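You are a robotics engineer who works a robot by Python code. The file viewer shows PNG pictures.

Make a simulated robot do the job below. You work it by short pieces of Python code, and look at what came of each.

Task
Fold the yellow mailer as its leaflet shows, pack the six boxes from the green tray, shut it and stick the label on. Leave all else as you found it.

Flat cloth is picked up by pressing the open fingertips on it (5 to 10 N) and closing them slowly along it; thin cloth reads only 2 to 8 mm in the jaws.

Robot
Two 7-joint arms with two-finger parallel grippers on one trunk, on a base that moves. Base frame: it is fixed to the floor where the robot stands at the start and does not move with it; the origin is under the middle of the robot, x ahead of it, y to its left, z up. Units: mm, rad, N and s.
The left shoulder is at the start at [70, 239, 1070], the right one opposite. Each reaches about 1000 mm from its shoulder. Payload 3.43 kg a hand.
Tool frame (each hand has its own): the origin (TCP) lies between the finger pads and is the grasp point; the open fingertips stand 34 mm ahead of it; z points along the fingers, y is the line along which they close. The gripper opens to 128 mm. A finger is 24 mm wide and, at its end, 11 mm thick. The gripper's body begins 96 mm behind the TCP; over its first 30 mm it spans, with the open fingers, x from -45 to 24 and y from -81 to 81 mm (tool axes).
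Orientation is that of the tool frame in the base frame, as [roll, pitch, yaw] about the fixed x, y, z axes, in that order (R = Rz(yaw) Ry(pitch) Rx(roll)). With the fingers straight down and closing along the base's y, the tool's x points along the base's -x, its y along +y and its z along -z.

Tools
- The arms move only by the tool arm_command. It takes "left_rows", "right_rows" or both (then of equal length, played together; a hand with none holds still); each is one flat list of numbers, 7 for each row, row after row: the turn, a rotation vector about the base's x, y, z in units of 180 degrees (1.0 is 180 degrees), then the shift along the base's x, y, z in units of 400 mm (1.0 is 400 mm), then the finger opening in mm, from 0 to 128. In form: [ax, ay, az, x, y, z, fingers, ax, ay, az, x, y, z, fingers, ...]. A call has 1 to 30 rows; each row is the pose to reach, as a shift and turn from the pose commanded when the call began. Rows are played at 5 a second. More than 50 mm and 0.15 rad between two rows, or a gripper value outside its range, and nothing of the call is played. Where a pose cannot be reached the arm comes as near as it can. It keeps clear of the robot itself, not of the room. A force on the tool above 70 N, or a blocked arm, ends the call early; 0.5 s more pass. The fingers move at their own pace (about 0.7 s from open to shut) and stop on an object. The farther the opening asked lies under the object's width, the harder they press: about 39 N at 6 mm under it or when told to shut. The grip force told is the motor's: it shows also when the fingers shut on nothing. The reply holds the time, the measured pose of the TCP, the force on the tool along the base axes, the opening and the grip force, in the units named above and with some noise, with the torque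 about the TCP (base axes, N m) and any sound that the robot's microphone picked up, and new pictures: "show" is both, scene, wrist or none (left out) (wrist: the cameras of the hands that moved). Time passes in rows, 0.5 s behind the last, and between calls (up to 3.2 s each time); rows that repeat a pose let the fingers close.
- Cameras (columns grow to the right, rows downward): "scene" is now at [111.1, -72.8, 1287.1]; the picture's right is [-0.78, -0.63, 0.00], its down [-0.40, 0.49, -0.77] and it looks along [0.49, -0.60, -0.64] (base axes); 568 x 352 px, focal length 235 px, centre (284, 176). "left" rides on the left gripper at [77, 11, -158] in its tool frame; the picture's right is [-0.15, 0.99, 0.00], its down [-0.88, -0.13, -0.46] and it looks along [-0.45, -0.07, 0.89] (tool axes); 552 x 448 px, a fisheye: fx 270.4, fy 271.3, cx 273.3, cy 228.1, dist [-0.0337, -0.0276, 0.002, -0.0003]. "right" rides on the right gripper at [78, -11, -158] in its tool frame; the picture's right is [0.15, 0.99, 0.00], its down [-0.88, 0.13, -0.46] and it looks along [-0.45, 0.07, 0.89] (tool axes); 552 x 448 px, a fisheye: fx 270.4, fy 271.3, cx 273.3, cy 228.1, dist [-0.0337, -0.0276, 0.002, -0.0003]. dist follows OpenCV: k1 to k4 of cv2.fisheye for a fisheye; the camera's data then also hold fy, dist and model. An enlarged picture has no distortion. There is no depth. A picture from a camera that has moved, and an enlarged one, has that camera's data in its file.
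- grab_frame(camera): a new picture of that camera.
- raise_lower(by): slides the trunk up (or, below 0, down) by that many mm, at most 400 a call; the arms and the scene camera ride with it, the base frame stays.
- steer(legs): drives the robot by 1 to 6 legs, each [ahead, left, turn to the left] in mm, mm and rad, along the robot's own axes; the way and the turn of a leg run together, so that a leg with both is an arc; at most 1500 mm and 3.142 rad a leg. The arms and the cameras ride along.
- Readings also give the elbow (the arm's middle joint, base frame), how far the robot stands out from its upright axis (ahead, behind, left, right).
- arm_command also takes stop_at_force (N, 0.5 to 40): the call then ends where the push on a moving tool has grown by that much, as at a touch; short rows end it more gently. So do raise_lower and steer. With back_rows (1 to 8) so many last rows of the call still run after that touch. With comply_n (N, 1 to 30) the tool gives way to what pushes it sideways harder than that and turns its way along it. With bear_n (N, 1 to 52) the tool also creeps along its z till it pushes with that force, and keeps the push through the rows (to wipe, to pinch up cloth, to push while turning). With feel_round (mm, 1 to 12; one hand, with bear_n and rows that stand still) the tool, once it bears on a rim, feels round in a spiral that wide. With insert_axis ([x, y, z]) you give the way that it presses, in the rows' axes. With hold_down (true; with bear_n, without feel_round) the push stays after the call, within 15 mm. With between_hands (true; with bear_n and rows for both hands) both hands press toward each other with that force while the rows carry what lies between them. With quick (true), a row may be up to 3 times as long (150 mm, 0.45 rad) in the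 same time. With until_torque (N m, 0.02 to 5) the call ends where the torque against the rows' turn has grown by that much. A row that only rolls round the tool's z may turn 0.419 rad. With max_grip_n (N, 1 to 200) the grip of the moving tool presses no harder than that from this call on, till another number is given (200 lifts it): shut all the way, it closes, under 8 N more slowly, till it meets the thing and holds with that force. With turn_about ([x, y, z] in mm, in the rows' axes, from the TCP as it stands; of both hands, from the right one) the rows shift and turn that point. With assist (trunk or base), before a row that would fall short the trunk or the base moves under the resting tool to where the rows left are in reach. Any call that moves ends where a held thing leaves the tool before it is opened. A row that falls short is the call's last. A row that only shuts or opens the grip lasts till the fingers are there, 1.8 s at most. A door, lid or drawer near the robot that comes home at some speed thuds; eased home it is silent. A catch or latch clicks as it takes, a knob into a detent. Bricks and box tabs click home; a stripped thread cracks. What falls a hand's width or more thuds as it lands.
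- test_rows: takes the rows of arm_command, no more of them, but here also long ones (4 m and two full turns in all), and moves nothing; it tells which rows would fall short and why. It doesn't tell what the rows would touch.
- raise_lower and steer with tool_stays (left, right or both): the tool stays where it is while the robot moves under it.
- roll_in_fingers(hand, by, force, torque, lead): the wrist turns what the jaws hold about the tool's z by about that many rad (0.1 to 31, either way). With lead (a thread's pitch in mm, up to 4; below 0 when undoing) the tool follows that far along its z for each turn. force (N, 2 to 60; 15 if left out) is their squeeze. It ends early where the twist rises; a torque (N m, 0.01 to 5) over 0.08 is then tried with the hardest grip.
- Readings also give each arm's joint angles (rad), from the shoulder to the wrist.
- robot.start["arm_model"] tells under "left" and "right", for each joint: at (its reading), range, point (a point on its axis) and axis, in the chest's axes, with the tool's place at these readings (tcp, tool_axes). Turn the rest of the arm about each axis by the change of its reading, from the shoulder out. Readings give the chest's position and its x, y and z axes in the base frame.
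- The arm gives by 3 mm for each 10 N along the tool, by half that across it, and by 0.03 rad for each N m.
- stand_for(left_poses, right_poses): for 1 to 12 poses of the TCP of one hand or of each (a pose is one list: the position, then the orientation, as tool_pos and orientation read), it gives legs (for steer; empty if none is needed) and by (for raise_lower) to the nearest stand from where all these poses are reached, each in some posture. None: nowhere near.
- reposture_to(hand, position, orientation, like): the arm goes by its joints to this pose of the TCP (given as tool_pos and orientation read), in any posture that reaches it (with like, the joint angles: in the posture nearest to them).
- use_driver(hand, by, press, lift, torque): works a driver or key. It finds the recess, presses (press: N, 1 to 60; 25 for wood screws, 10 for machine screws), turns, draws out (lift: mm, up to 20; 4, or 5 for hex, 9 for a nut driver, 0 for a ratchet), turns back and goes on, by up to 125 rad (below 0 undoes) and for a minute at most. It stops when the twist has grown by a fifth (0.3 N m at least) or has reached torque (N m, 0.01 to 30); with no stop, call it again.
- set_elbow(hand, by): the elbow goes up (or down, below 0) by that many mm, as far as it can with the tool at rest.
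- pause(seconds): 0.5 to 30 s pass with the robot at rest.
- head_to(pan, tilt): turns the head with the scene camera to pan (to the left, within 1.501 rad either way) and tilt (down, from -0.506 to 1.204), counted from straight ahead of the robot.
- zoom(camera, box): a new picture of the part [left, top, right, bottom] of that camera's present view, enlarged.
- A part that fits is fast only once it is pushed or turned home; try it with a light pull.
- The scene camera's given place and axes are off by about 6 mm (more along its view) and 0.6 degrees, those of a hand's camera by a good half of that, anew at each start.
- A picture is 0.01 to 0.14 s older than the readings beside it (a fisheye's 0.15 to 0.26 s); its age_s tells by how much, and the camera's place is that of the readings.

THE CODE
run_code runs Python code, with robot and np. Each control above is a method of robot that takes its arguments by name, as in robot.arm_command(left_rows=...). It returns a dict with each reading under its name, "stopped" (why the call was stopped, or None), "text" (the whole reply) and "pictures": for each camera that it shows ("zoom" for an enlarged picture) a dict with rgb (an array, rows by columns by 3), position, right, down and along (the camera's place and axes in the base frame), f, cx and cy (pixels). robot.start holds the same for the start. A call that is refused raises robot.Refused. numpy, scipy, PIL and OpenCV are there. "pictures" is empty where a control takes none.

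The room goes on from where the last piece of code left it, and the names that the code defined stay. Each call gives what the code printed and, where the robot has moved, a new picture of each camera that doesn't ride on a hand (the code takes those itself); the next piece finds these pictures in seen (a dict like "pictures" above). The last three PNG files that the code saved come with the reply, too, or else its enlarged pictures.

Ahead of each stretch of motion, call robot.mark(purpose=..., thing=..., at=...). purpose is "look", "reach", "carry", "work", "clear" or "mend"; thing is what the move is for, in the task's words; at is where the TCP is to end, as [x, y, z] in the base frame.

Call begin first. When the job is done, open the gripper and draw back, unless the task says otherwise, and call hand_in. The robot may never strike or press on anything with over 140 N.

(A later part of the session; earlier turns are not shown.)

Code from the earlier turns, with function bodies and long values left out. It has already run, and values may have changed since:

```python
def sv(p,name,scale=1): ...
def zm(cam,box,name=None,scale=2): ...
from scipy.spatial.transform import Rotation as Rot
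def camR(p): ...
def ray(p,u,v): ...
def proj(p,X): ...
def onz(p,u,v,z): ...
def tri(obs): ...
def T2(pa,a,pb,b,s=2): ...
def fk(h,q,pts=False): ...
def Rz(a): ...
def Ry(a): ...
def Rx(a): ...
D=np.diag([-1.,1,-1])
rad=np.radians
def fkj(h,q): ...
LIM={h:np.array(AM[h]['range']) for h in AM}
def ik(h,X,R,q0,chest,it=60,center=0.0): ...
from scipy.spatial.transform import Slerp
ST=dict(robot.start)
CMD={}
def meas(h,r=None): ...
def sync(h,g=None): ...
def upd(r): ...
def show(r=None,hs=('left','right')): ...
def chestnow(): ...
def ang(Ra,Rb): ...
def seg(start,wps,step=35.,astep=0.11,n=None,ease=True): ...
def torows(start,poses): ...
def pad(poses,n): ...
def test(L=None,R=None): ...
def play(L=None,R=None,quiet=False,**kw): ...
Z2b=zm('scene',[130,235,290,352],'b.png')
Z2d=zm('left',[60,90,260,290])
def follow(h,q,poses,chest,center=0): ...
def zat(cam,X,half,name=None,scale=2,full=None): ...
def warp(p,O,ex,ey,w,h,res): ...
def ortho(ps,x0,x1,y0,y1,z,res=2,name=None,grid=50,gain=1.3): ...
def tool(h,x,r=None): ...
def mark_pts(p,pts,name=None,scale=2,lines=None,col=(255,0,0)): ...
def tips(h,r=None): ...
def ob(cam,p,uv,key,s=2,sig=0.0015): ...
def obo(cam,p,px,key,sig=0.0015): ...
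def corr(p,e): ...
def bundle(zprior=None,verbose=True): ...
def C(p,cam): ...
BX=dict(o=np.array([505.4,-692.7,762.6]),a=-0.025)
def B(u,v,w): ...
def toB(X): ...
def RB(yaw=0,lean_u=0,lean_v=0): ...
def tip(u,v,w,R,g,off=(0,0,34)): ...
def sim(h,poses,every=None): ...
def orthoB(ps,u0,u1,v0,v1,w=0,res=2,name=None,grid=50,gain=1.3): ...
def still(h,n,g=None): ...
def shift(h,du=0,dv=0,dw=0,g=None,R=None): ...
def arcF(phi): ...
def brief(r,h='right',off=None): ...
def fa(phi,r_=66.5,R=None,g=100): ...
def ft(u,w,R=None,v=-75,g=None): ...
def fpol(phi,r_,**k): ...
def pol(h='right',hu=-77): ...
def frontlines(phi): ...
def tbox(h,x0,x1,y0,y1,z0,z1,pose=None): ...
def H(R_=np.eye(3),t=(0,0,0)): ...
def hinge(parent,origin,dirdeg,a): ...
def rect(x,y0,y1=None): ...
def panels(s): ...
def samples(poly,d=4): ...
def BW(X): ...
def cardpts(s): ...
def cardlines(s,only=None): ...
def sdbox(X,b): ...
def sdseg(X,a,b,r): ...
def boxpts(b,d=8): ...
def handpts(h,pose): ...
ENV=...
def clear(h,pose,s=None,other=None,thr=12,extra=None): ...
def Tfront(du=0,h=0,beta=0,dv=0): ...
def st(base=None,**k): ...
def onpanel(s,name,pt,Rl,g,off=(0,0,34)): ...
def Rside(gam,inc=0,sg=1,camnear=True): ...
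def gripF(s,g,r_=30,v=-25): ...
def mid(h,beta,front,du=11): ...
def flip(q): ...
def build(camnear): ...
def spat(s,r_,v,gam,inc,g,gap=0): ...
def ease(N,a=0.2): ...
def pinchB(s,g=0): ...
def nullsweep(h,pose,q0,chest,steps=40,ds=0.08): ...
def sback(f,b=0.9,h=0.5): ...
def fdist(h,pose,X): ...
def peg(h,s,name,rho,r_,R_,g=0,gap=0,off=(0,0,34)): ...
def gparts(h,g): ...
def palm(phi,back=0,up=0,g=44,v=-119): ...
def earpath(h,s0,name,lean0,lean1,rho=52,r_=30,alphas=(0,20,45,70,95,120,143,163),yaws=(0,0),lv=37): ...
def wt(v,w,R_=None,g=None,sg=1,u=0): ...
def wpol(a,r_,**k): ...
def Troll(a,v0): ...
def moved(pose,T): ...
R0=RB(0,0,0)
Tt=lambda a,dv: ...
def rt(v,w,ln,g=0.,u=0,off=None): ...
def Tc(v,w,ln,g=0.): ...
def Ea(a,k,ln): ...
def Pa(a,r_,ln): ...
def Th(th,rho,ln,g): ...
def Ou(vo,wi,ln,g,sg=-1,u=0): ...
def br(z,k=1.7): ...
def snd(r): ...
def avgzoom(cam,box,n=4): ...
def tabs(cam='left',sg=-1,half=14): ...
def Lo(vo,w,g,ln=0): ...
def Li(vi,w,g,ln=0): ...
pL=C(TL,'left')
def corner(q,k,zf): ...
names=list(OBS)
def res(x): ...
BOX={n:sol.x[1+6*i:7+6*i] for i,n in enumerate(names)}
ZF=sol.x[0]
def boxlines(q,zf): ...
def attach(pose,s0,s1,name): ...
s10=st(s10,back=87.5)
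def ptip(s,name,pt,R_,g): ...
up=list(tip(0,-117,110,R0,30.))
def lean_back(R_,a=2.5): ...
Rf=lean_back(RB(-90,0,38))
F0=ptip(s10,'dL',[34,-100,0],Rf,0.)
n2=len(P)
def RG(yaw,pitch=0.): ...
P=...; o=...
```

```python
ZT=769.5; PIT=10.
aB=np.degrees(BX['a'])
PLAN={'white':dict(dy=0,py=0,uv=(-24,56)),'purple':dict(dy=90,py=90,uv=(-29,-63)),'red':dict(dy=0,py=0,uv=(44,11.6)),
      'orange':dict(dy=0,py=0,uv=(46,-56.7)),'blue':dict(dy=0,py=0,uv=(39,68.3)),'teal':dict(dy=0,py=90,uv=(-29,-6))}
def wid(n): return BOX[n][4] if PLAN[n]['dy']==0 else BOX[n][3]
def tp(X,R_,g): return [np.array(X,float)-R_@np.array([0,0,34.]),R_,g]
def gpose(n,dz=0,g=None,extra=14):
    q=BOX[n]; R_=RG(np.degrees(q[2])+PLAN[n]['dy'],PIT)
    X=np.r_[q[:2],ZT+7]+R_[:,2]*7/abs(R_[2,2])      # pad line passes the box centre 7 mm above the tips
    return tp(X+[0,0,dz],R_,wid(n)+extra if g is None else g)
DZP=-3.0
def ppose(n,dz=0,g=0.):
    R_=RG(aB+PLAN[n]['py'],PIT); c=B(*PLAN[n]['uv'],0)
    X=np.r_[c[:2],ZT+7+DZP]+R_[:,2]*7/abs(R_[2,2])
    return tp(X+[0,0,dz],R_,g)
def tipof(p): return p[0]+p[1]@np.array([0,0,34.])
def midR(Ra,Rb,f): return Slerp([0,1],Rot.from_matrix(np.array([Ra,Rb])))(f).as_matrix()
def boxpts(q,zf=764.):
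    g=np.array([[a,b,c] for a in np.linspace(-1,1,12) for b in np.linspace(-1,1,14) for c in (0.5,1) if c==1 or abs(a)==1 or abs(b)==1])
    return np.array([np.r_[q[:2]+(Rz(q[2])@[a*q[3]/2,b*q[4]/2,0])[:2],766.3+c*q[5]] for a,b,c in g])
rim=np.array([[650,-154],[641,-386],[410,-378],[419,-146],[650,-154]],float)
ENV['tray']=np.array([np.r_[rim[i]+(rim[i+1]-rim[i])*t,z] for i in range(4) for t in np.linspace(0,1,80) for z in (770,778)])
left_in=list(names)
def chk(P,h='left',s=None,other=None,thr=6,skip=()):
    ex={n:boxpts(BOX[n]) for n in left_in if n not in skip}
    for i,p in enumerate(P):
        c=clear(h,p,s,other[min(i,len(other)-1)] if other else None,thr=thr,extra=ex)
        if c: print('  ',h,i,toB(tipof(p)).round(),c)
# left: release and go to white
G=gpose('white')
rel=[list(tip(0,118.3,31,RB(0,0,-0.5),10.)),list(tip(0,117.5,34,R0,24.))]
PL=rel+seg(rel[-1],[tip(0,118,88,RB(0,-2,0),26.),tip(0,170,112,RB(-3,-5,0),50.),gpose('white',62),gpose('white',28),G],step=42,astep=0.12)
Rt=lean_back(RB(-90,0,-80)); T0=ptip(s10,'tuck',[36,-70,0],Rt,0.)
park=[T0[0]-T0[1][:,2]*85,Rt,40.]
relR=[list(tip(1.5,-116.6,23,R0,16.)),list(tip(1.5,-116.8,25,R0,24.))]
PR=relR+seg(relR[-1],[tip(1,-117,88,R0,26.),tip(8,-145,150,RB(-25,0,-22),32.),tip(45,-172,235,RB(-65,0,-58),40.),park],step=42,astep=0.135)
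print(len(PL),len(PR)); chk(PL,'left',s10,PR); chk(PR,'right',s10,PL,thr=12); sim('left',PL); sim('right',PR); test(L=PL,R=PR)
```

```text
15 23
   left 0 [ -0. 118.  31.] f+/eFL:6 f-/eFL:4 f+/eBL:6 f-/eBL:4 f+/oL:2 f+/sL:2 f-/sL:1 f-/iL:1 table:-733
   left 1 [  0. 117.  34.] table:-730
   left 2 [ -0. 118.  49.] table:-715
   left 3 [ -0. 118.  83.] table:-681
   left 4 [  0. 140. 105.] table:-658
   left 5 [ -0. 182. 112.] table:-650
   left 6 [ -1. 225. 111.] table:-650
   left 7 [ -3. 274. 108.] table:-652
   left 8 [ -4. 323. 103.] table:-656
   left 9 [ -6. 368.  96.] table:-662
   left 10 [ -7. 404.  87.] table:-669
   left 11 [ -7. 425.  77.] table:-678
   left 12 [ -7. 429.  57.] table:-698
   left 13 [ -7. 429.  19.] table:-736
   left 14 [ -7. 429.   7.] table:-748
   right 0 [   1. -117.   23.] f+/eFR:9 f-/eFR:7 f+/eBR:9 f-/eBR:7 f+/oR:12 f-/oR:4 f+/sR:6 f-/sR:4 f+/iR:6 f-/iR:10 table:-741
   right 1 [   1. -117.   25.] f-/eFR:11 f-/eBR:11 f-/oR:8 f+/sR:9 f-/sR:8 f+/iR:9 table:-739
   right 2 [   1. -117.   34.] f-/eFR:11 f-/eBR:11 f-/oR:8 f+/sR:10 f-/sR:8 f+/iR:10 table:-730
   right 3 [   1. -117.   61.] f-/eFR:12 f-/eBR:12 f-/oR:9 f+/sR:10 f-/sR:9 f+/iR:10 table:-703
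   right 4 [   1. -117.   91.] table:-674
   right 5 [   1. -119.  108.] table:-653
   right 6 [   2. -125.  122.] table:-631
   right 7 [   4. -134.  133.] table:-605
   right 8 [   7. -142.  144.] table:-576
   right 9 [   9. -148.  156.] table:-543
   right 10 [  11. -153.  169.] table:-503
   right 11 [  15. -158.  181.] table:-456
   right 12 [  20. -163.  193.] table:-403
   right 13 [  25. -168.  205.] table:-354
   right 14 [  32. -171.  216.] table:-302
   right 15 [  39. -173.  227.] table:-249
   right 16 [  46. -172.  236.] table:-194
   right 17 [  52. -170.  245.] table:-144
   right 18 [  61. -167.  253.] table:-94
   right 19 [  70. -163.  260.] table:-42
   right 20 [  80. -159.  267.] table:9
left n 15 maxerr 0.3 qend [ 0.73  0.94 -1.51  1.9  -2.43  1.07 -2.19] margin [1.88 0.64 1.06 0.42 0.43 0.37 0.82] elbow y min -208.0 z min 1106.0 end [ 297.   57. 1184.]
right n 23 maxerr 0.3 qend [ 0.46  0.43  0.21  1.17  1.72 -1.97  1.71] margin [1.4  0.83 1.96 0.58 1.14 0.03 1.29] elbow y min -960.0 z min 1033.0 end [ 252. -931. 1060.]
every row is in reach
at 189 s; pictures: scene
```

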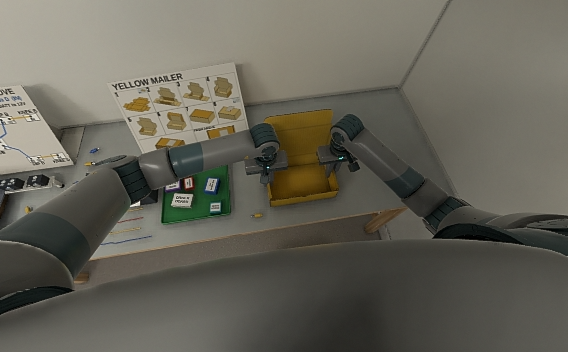

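```python
itempts=boxpts
def boxpts(b,step=7.):
    ax=[np.linspace(b[2*i],b[2*i+1],max(2,int(np.ceil((b[2*i+1]-b[2*i])/step))+1)) for i in range(3)]
    G_=np.array(np.meshgrid(*ax,indexing='ij')).reshape(3,-1).T
    m=np.zeros(len(G_),bool)
    for i in range(3): m|=(G_[:,i]==ax[i][0])|(G_[:,i]==ax[i][-1])
    return G_[m]
def chk(P,h='left',s=None,other=None,thr=6,skip=()):
    ex={n:itempts(BOX[n]) for n in left_in if n not in skip}
    for i,p in enumerate(P):
        c=clear(h,p,s,other[min(i,len(other)-1)] if other else None,thr=thr,extra=ex)
        if c: print('  ',h,i,toB(tipof(p)).round(),c)
chk(PL,'left',s10,PR,thr=8); chk(PR,'right',s10,PL,thr=12)
for n in names:
    print(n, 'grasp:',clear('left',gpose(n,extra=12),None,None,thr=12,extra={k:itempts(BOX[k]) for k in {'white':names,'purple':['purple','red','orange','blue','teal'],'red':['red','orange','blue','teal'],'orange':['orange','blue','teal'],'blue':['blue','teal'],'teal':['teal']}[n]}),'| place:',clear('left',ppose(n,g=wid(n)+6),s10,PR[-1],thr=20))
```

```text
left 0 [ -0. 118.  31.] f+/eFL:6 f-/eFL:4 f+/eBL:6 f-/eBL:4 f+/oL:2 f-/oL:7 f+/sL:2 f-/sL:1 f-/iL:1
   left 13 [ -7. 429.  19.] f+/white:7 f-/white:7
   left 14 [ -7. 429.   7.] f+/white:7 f-/white:7 table:7
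   right 0 [   1. -117.   23.] f+/eFR:9 f-/eFR:7 f+/eBR:9 f-/eBR:7 f+/oR:12 f-/oR:4 f+/sR:6 f-/sR:4 f+/iR:6 f-/iR:10
   right 1 [   1. -117.   25.] f-/eFR:11 f-/eBR:11 f-/oR:8 f+/sR:9 f-/sR:8 f+/iR:9
   right 2 [   1. -117.   34.] f-/eFR:11 f-/eBR:11 f-/oR:8 f+/sR:10 f-/sR:8 f+/iR:10
   right 3 [   1. -117.   61.] f-/eFR:12 f-/eBR:12 f-/oR:9 f+/sR:10 f-/sR:9 f+/iR:10
blue grasp: f+/blue:6 f-/blue:6 table:7 | place: f+/base:3 f-/base:3 f+/eBL:9 f+/oL:12 f+/sL:6 f+/iL:6 table:4
red grasp: f+/red:6 f-/red:6 table:7 | place: f+/base:3 f-/base:3 body/lid:18 table:4
white grasp: f+/white:6 f-/white:6 table:7 | place: f+/base:3 f-/base:3 f+/eFL:10 f+/oL:13 f+/sL:7 f+/iL:7 table:4
teal grasp: f-/tray:7 f+/teal:6 f-/teal:6 table:7 | place: f+/base:3 f-/base:3 f+/front:13 table:4
purple grasp: f+/purple:6 f-/purple:6 f-/orange:5 table:7 | place: f+/base:3 f-/base:3 f+/front:13 table:4
orange grasp: f+/tray:7 f+/orange:6 f-/orange:6 table:7 | place: f+/base:3 f-/base:3 f+/back:18 f-/back:18 f-/eBR:8 body/lid:16 f-/oR:11 f-/sR:5 f-/iR:5 table:4
at 189 s; pictures: none, as the robot has not moved
```

```python
PL=rel+seg(rel[-1],[tip(0,118,88,RB(0,-2,0),26.),tip(0,170,112,RB(-3,-5,0),50.),gpose('white',62),gpose('white',28),G],step=38,astep=0.12)
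PL+=[[G[0],G[1],0.] for _ in range(len(PR)-len(PL))]
print(len(PL),len(PR))
robot.mark(purpose='reach',thing='white DRIVER BOARD box',at=[float(x) for x in G[0]])
r=play(L=PL,R=PR,show='wrist',quiet=True)
brief(r,'left',[0,0,34]); brief(r,'right',[0,0,34]); print(snd(r), r['right_joint angles'],r['right_elbow'], (meas('left')[0]-G[0]).round(1))
L_=sum([boxlines(BOX[n],ZF) for n in names],[])
PW=r['pictures']['left']; mark_pts(br(C(PW,'left'),1.3),[],'b.png',2,lines=L_)
ZB=zat('scene',B(10,0,60),62,None); mark_pts(br(C(ZB,'scene'),1.5),[],'a.png',2,lines=cardlines(s10,['lid','tuck','dL','dR','back','base','sR','sL','front']))
```

```text
23 23
t 193.5 left tipB [ -7.7 430.2   8. ] F_B [ 0.3 -0.1  0.4] M [-0.01  0.01 -0.01] w 67.0 15.0  []
t 193.5 right tipB [  87.7 -152.   270.1] F_B [-0.1  0.3  0.3] M [-0.02  0.03  0.01] w 40.0 0.0  []
[] [0.433, 0.588, -0.063, 1.201, 1.965, -1.778, 1.669] [231.5, -980.9, 1081.2] [-0.3  1.4  0.8]
at 194 s; pictures: scene, b.png, a.png
```

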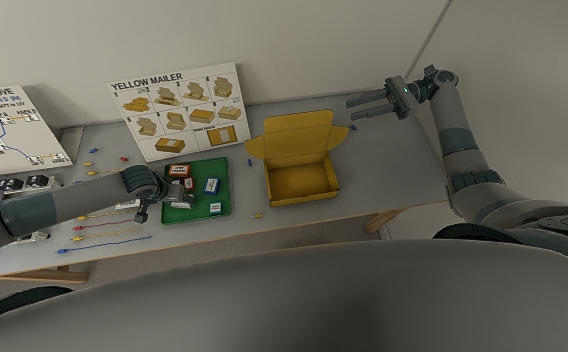

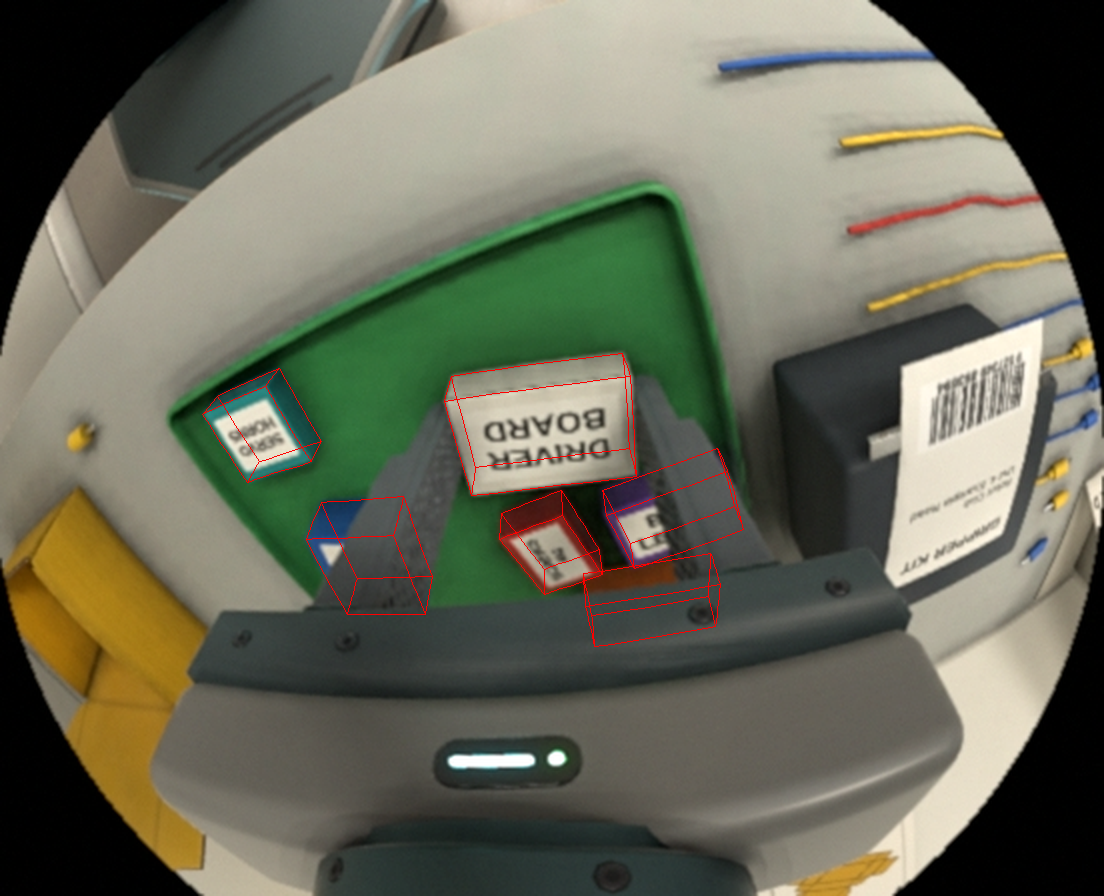

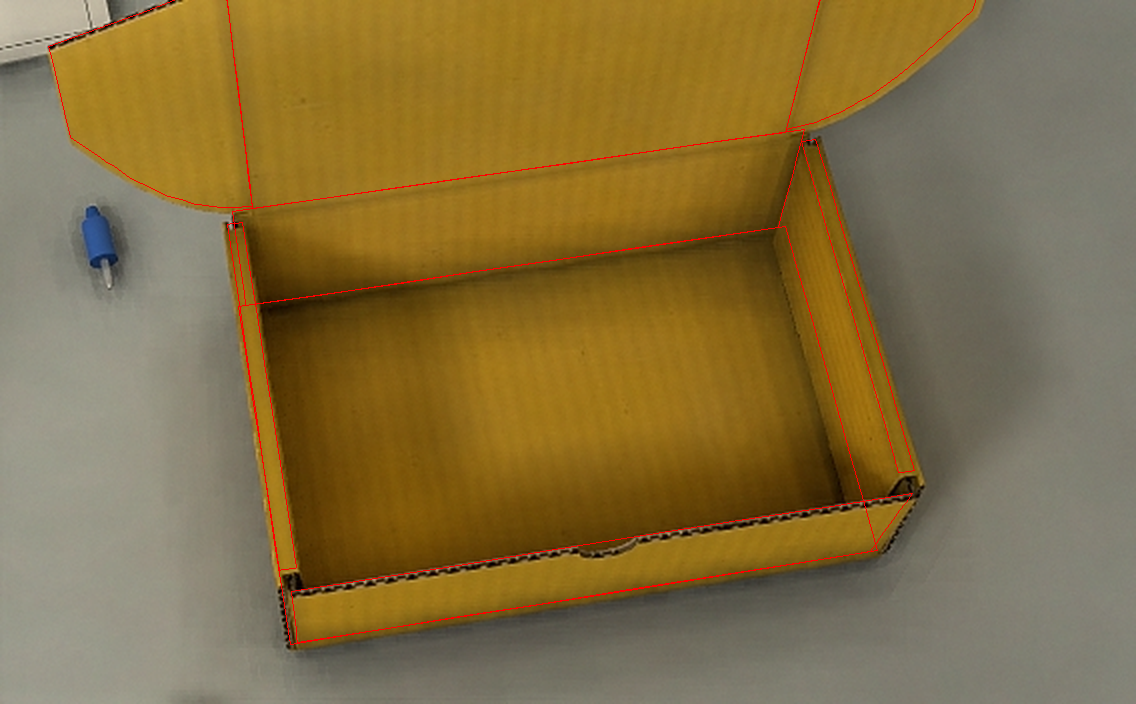

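```python
LB1=avgzoom('left',[400,140,540,310],2); sv(br(LB1,1.2),'c.png',2)
def carry(n):
    G=gpose(n,g=0.); P0=ppose(n); zt=lambda p,z:[p[0]+[0,0,z-tipof(p)[2]],p[1],0.]
    c=toB(tipof(P0)); Rm=midR(G[1],P0[1],0.75)
    vm=215; um=min(c[0],10)
    wp=[gpose(n,30,0.),tp(B(um*0.6+0.4*toB(tipof(G))[0],max(vm+45,0.5*(vm+toB(tipof(G))[1])),98),midR(G[1],P0[1],0.4),0.),tp(B(um*0.5+c[0]*0.5,150,108),midR(G[1],P0[1],0.9),0.),zt(P0,762.3+(92 if c[1]>30 else 84)),ppose(n,30),P0]
    return seg(CMD['left'],wp,step=40,astep=0.13)
def heldclear(n,P):
    G=gpose(n); X=(np.vstack([itempts(BOX[n]),itempts(BOX[n])-[0,0,BOX[n][5]*0.5]])-G[0])@G[1]
    from scipy.spatial import cKDTree
    cp=cardpts(s10); T_=cKDTree(np.vstack([v for k,v in cp.items() if k!='base']))
    return [int(T_.query(X@p[1].T+p[0])[0].min()) for p in P]
PL=carry('white'); print(len(PL),heldclear('white',PL)); chk(PL,'left',s10,[CMD['right']],thr=8,skip=('white',)); sim('left',PL); rr=test(L=PL)
print([tuple(toB(tipof(p)).round().astype(int)) for p in PL])
```

```text
16 [253, 243, 218, 182, 147, 121, 100, 72, 43, 31, 28, 26, 25, 24, 24, 24]
   left 15 [-23.  56.   4.] f+/base:3 f-/base:3 table:4
left n 16 maxerr 0.1 qend [ 0.73  0.12 -1.54  1.59 -2.58  1.52 -1.62] margin [1.88 0.52 1.03 0.37 0.28 0.28 0.82] elbow y min -257.0 z min 1071.0 end [ 381. -257. 1071.]
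every row is in reach
[(np.int64(-7), np.int64(429), np.int64(18)), (np.int64(-7), np.int64(428), np.int64(43)), (np.int64(-9), np.int64(407), np.int64(67)), (np.int64(-13), np.int64(369), np.int64(86)), (np.int64(-16), np.int64(329), np.int64(97)), (np.int64(-18), np.int64(295), np.int64(101)), (np.int64(-20), np.int64(259), np.int64(104)), (np.int64(-21), np.int64(222), np.int64(106)), (np.int64(-22), np.int64(186), np.int64(108)), (np.int64(-23), np.int64(149), np.int64(108)), (np.int64(-23), np.int64(105), np.int64(105)), (np.int64(-23), np.int64(65), np.int64(98)), (np.int64(-23), np.int64(56), np.int64(84)), (np.int64(-23), np.int64(56), np.int64(42)), (np.int64(-23), np.int64(56), np.int64(14)), (np.int64(-23), np.int64(56), np.int64(4))]
at 194 s; pictures: scene, c.png
```

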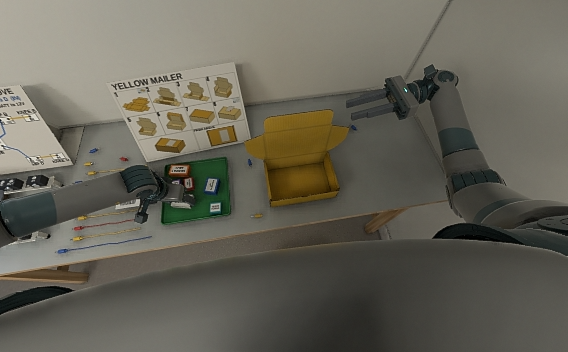

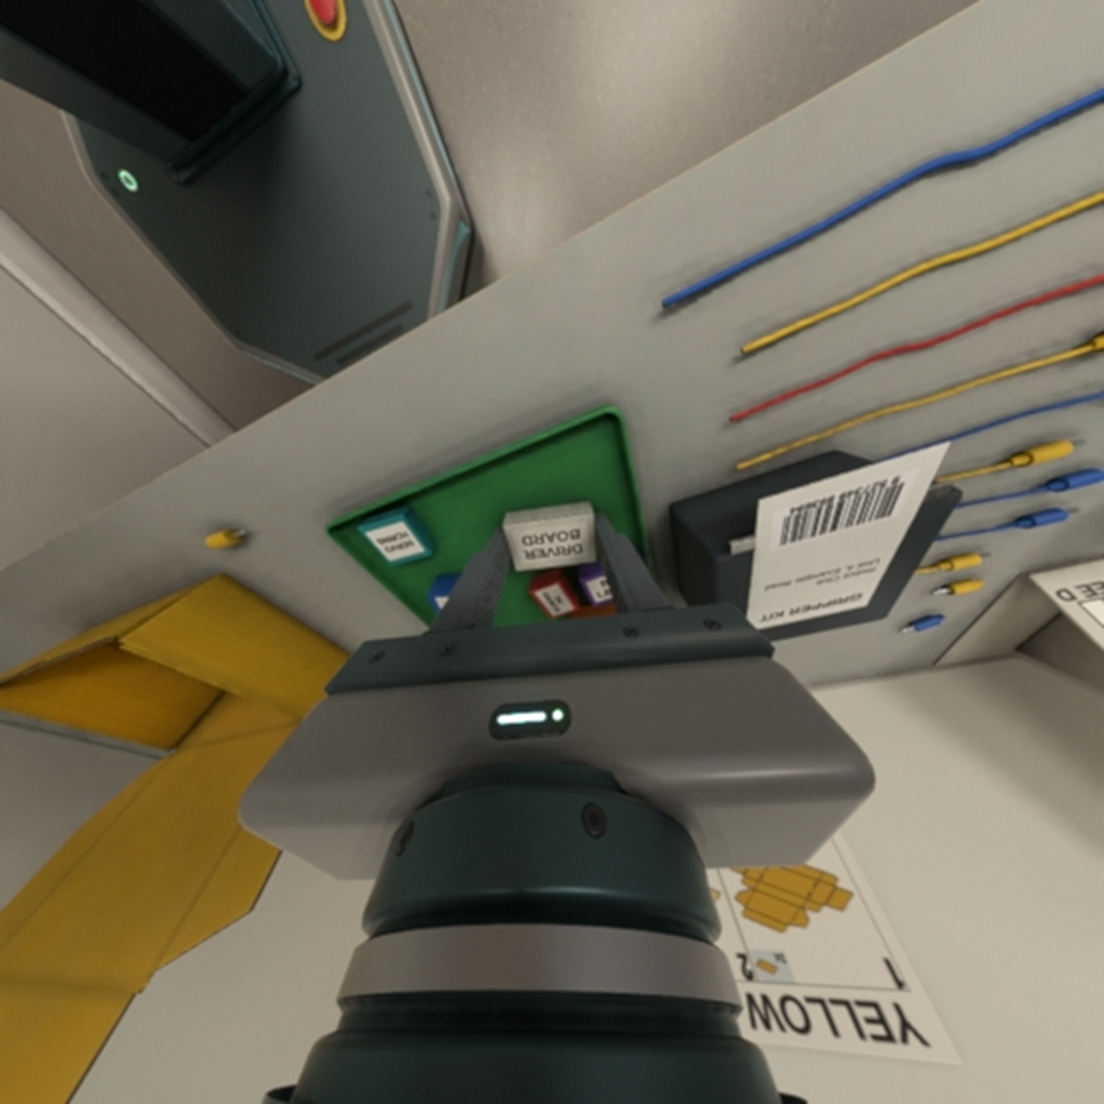

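```python
LB1=avgzoom('left',[425,165,495,245],2); sv(br(LB1,1.2),'c.png',2)
def carry(n):
    G=gpose(n,g=0.); P0=ppose(n); zt=lambda p,z:[p[0]+[0,0,z-tipof(p)[2]],p[1],0.]
    c=toB(tipof(P0)); g0=toB(tipof(G)); um=min(c[0],10)
    wp=[gpose(n,30,0.),tp(B(um*0.6+0.4*g0[0],max(250,0.5*(215+g0[1])),98),midR(G[1],P0[1],0.4),0.),tp(B(um*0.5+c[0]*0.5,150,112),midR(G[1],P0[1],0.9),0.),zt(P0,762.3+(97 if c[1]>30 else 85)),ppose(n,55),ppose(n,14),P0]
    return seg(CMD['left'],wp,step=38,astep=0.13)
def do_carry(n,thing):
    P=carry(n); print(len(P),'held clearance',min(heldclear(n,P))); chk(P[:-1],'left',s10,[CMD['right']],thr=4,skip=(n,))
    rr=test(L=P); assert 'every row is in reach' in rr['text']
    robot.mark(purpose='carry',thing=thing,at=[float(x) for x in P[-1][0]])
    r=play(L=P,show='wrist',quiet=True); brief(r,'left',[0,0,34]); print(snd(r),(meas('left')[0]-P[-1][0]).round(1))
    sv(br(r['pictures']['left'],1.3),'b.png',2); left_in.remove(n); return r
r=do_carry('white','white DRIVER BOARD box')
```

```text
17 held clearance 24
every row is in reach
t 197.3 left tipB [-23.7  56.3   6. ] F_B [-0.3  0.1  6.3] M [0.09 0.12 0.06] w 67.0 14.8  []
[] [-0.9  0.4  1.8]
at 197 s; pictures: scene, c.png, b.png
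```

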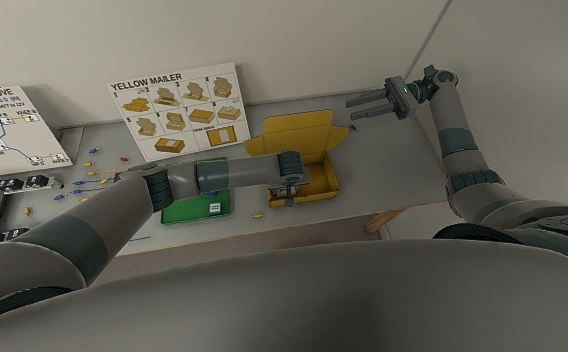

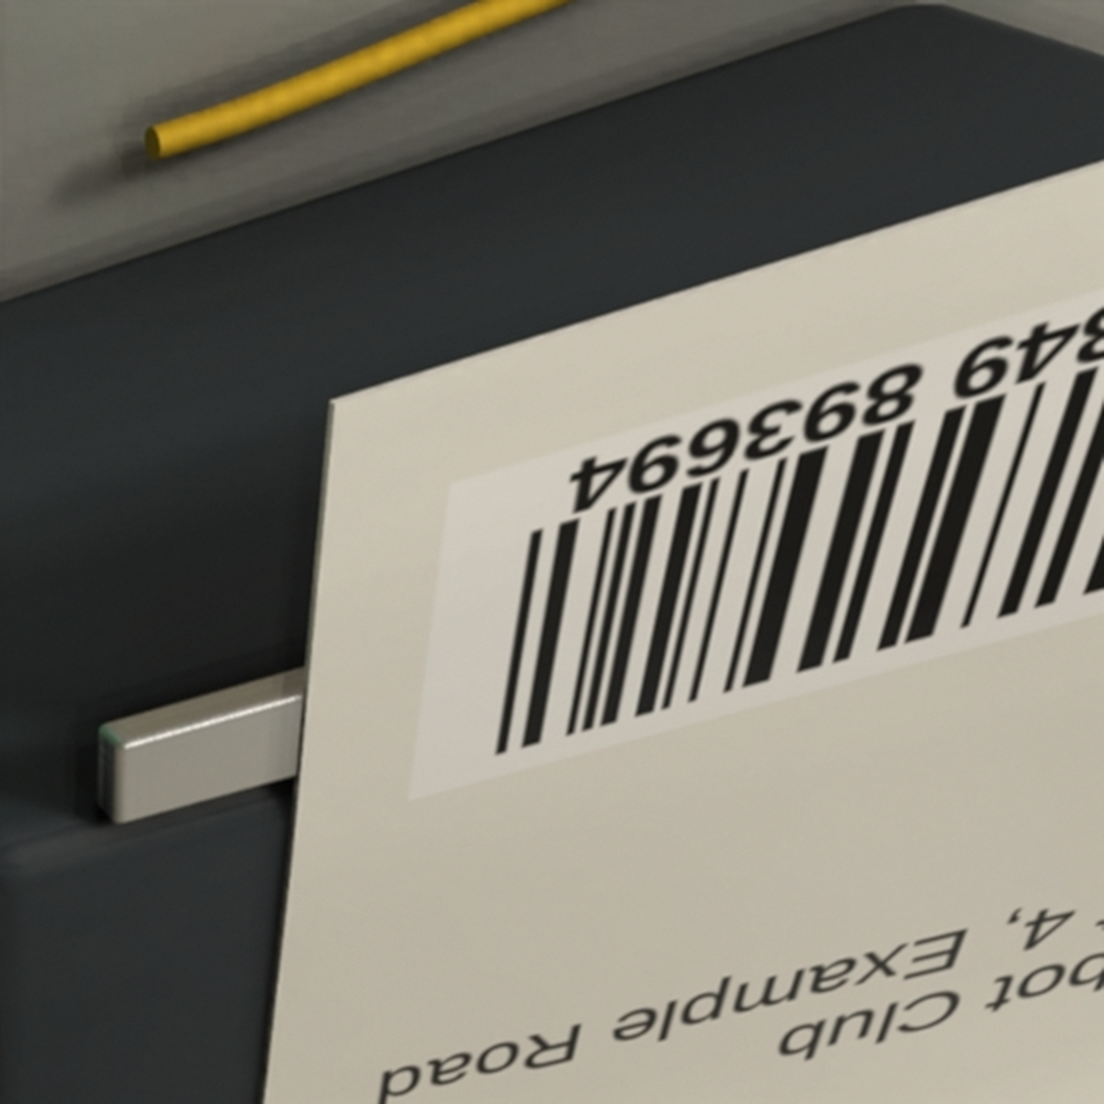

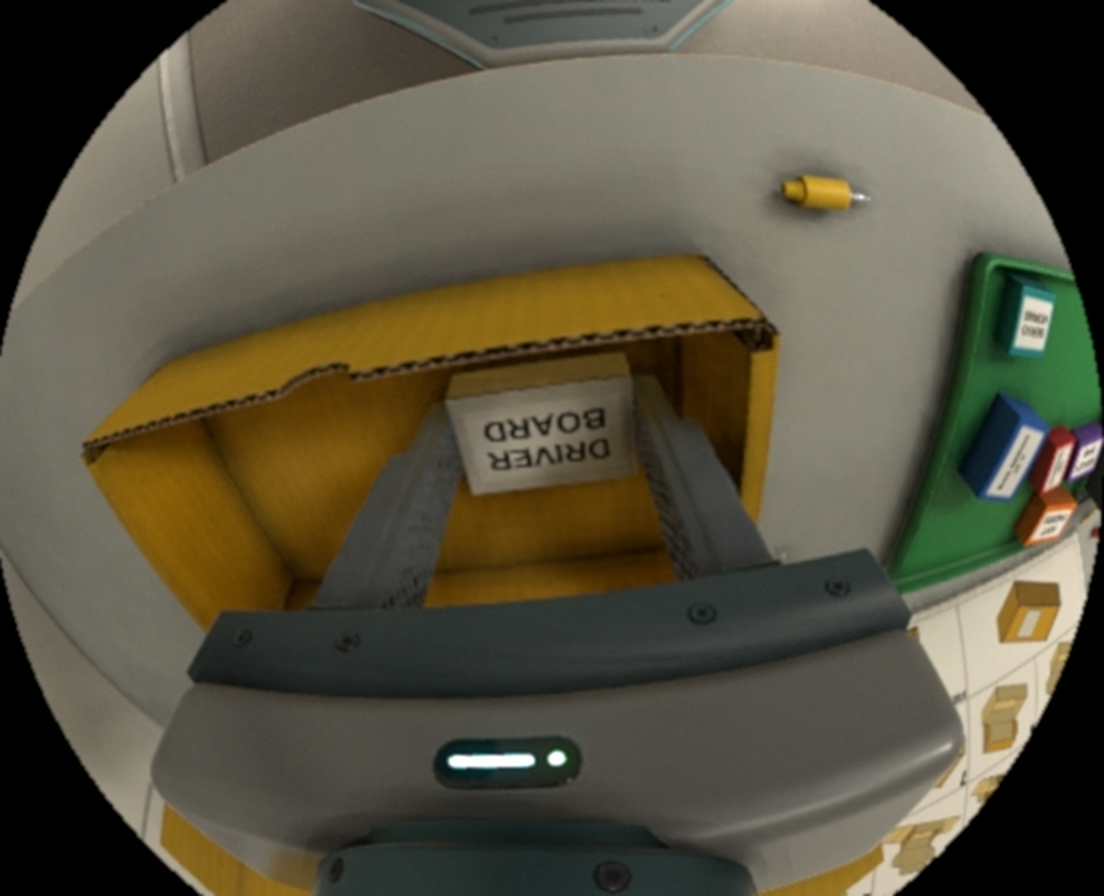

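```python
DZP=-1.8
def fetch(prev,n,extra=12,nclose=5):
    w=ST['left_grip_width']+6.5; P0=[CMD['left'][0].copy(),CMD['left'][1],w]; c=toB(tipof(P0)); G=gpose(n,extra=extra); g0=toB(tipof(G))
    up=lambda dz,g:[P0[0]+[0,0,dz],P0[1],g]
    um=min(c[0],10)
    rel=[up(1.2,w),up(2,w)]
    wp=[up(30,w),up(84 if c[1]>30 else 70,w),tp(B(um*0.5+c[0]*0.5,150 if c[1]>30 else 110,108),midR(P0[1],G[1],0.12),0.5*(w+G[2])),
        tp(B(um*0.5+0.5*g0[0],0.5*(150+g0[1]),98),midR(P0[1],G[1],0.6),G[2]),gpose(n,52,extra=extra),gpose(n,18,extra=extra),G]
    return rel+seg(rel[-1],wp,step=40,astep=0.135)+[[G[0],G[1],0.] for _ in range(nclose)]
def do_fetch(prev,n,thing,extra=12):
    P=fetch(prev,n,extra); print(len(P)); chk(P[2:-5],'left',s10,[CMD['right']],thr=4.5); o=sim('left',P)
    rr=test(L=P); assert 'every row is in reach' in rr['text']
    robot.mark(purpose='reach',thing=thing,at=[float(x) for x in P[-1][0]])
    r=play(L=P,show='wrist',quiet=True); brief(r,'left',[0,0,34]); print(snd(r),(meas('left')[0]-P[-1][0]).round(1))
    L_=sum([boxlines(BOX[k],ZF) for k in left_in],[]); mark_pts(br(C(r['pictures']['left'],'left'),1.3),[],'b.png',2,lines=L_)
    z=zat('scene',B(0,0,30),55,None); mark_pts(br(C(z,'scene'),1.5),[],'a.png',2,lines=cardlines(s10,['base','sR','sL','front']))
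    return r
P=fetch('white','purple',11); print(len(P)); chk(P[2:-5],'left',s10,[CMD['right']],thr=10); o=sim('left',P)
print([tuple(int(x) for x in toB(tipof(p)).round()) for p in P])
```

```text
27
   left 0 [-23.  56.  14.] f+/eFL:10 f+/sL:7 f+/iL:7
   left 1 [-23.  56.  37.] f+/eFL:10 f+/sL:7 f+/iL:7
   left 18 [ 58. 469.  15.] f+/purple:5 f-/purple:5 f-/orange:6
   left 19 [ 58. 469.   7.] f+/purple:5 f-/purple:5 f-/orange:5 table:7
left n 27 maxerr 0.1 qend [ 0.57  0.71 -1.02  1.6  -2.4   1.53 -0.73] margin [1.73 0.52 0.98 0.5  0.32 0.23 1.42] elbow y min -258.0 z min 1083.0 end [ 308.  -12. 1112.]
[(-23, 56, 5), (-23, 56, 6), (-23, 56, 14), (-23, 56, 37), (-23, 56, 78), (-23, 66, 96), (-23, 109, 105), (-23, 151, 108), (-20, 180, 108), (-15, 206, 107), (-8, 230, 105), (0, 254, 103), (8, 278, 101), (16, 304, 99), (24, 336, 96), (34, 375, 91), (44, 415, 85), (53, 448, 76), (57, 467, 65), (58, 469, 40), (58, 469, 15), (58, 469, 7), (58, 469, 7), (58, 469, 7), (58, 469, 7), (58, 469, 7), (58, 469, 7)]
at 197 s; pictures: none, as the robot has not moved
```

```python
r=do_fetch('white','purple','purple BUS LEADS box',11)
```

```text
27
left n 27 maxerr 0.1 qend [ 0.57  0.71 -1.02  1.6  -2.4   1.53 -0.73] margin [1.73 0.52 0.98 0.5  0.32 0.23 1.42] elbow y min -258.0 z min 1083.0 end [ 308.  -12. 1112.]
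every row is in reach
t 203.8 left tipB [ 57.7 469.    7. ] F_B [0.7 0.6 1.9] M [-0.02  0.05 -0.01] w 39.2 12.8  []
[] [ 0.3  0.1 -0.2]
at 204 s; pictures: scene, b.png, a.png
```

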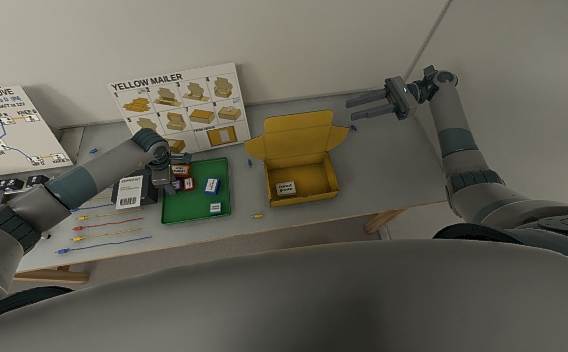

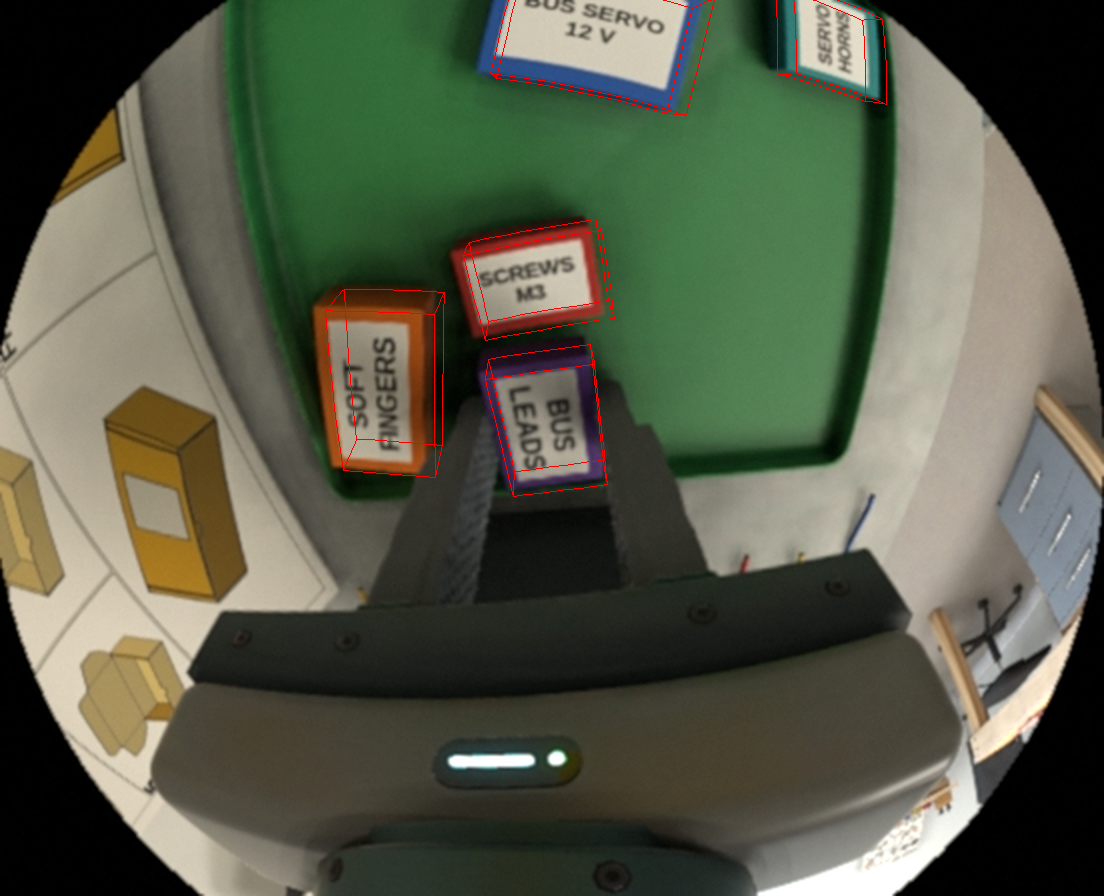

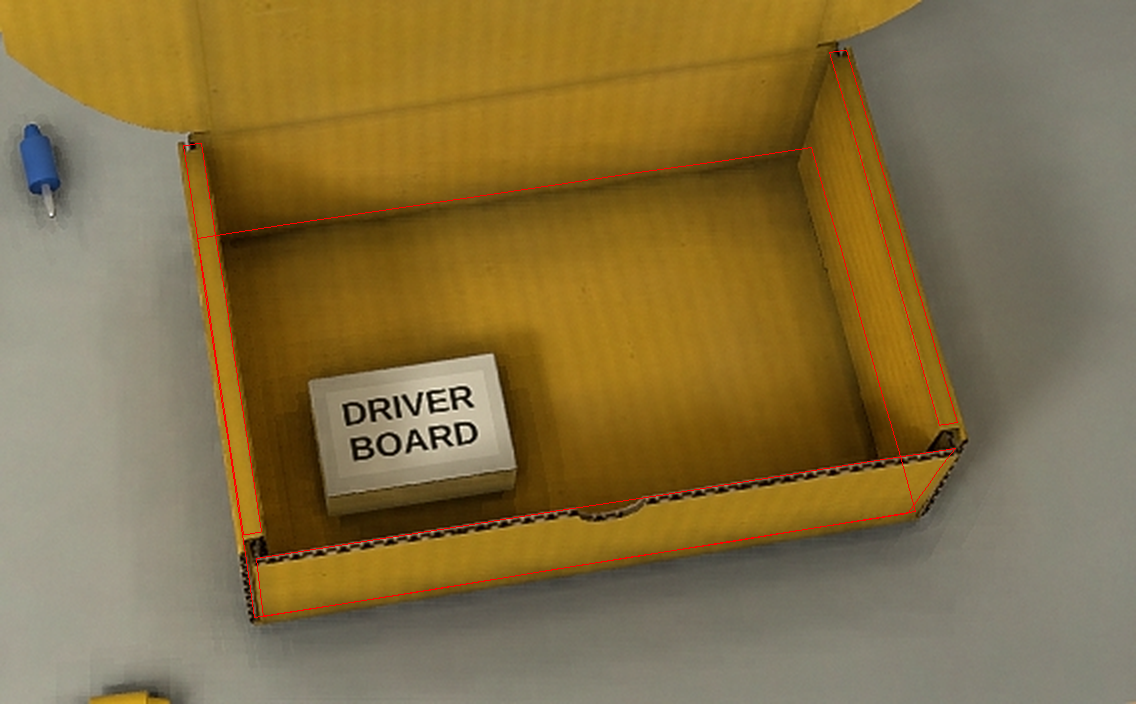

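```python
LB2=avgzoom('scene',[85,160,180,220],2); sv(br(LB2,1.2),'c.png',2)
for k in ('red','orange','blue','teal'): BOX[k][0]+=1.2
r=do_carry('purple','purple BUS LEADS box')
```

```text
22 held clearance 23
every row is in reach
t 208.7 left tipB [-29.4 -62.4   6.9] F_B [1.2 0.9 4. ] M [ 0.02  0.02 -0.01] w 39.2 12.9  []
[] [-0.4 -0.6  1.5]
at 209 s; pictures: scene, c.png, b.png
```

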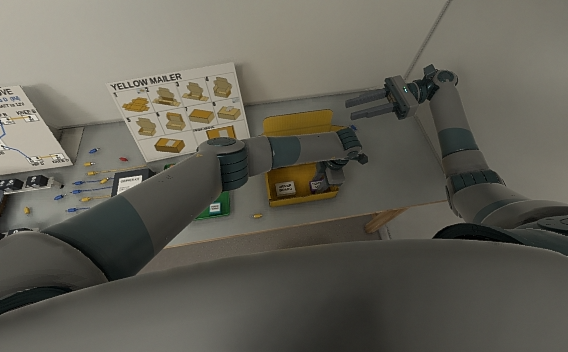

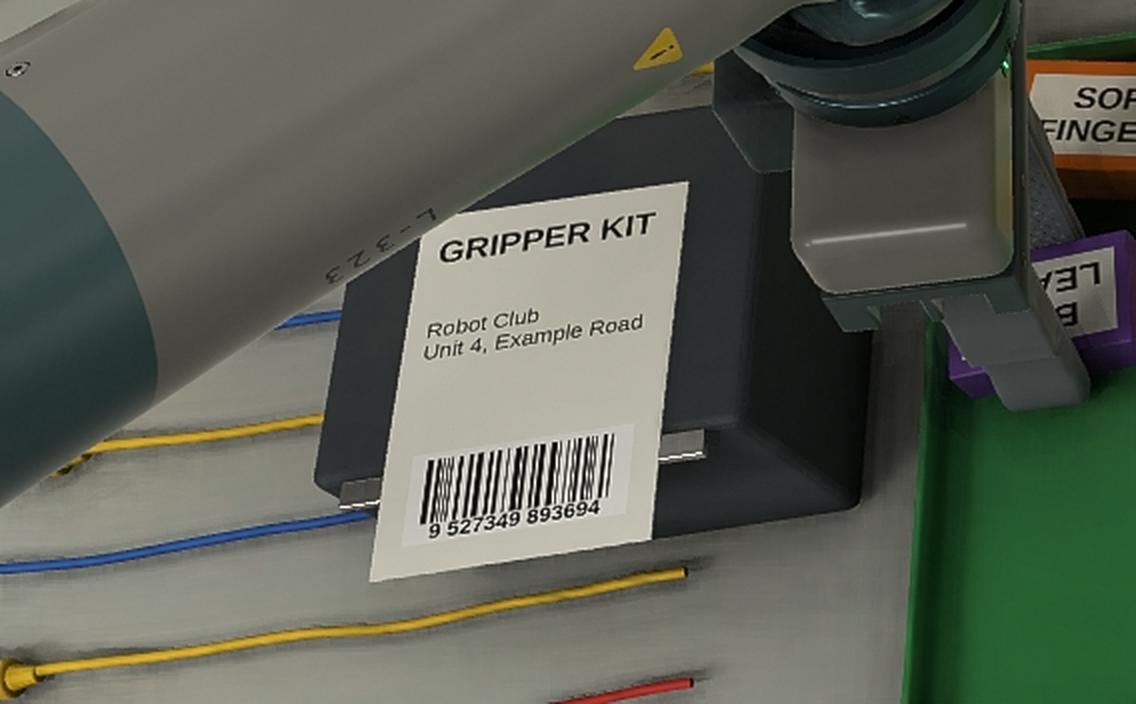

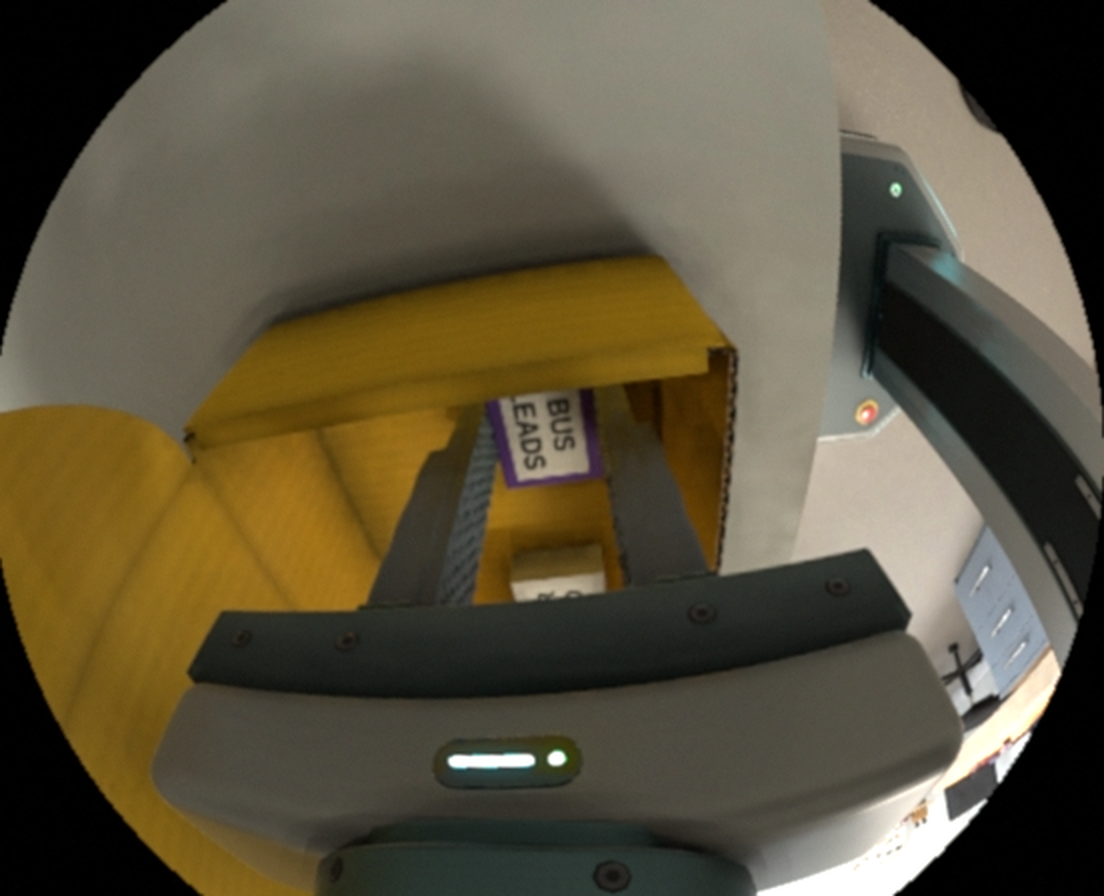

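```python
r=do_fetch('purple','red','red SCREWS M3 box',14)
```

```text
28
left n 28 maxerr 0.1 qend [ 1.15  0.77 -2.01  1.75 -2.31  0.93 -1.67] margin [1.73 0.09 0.56 0.52 0.56 0.3  1.33] elbow y min -440.0 z min 1136.0 end [ 404.   -1. 1243.]
every row is in reach
t 215.7 left tipB [ 55.4 407.7   5.8] F_B [ 0.1  0.7 -0.6] M [ 0.01 -0.02 -0.01] w 31.3 14.4  []
[] [-3.  -0.1 -1.4]
at 216 s; pictures: scene, b.png, a.png
```

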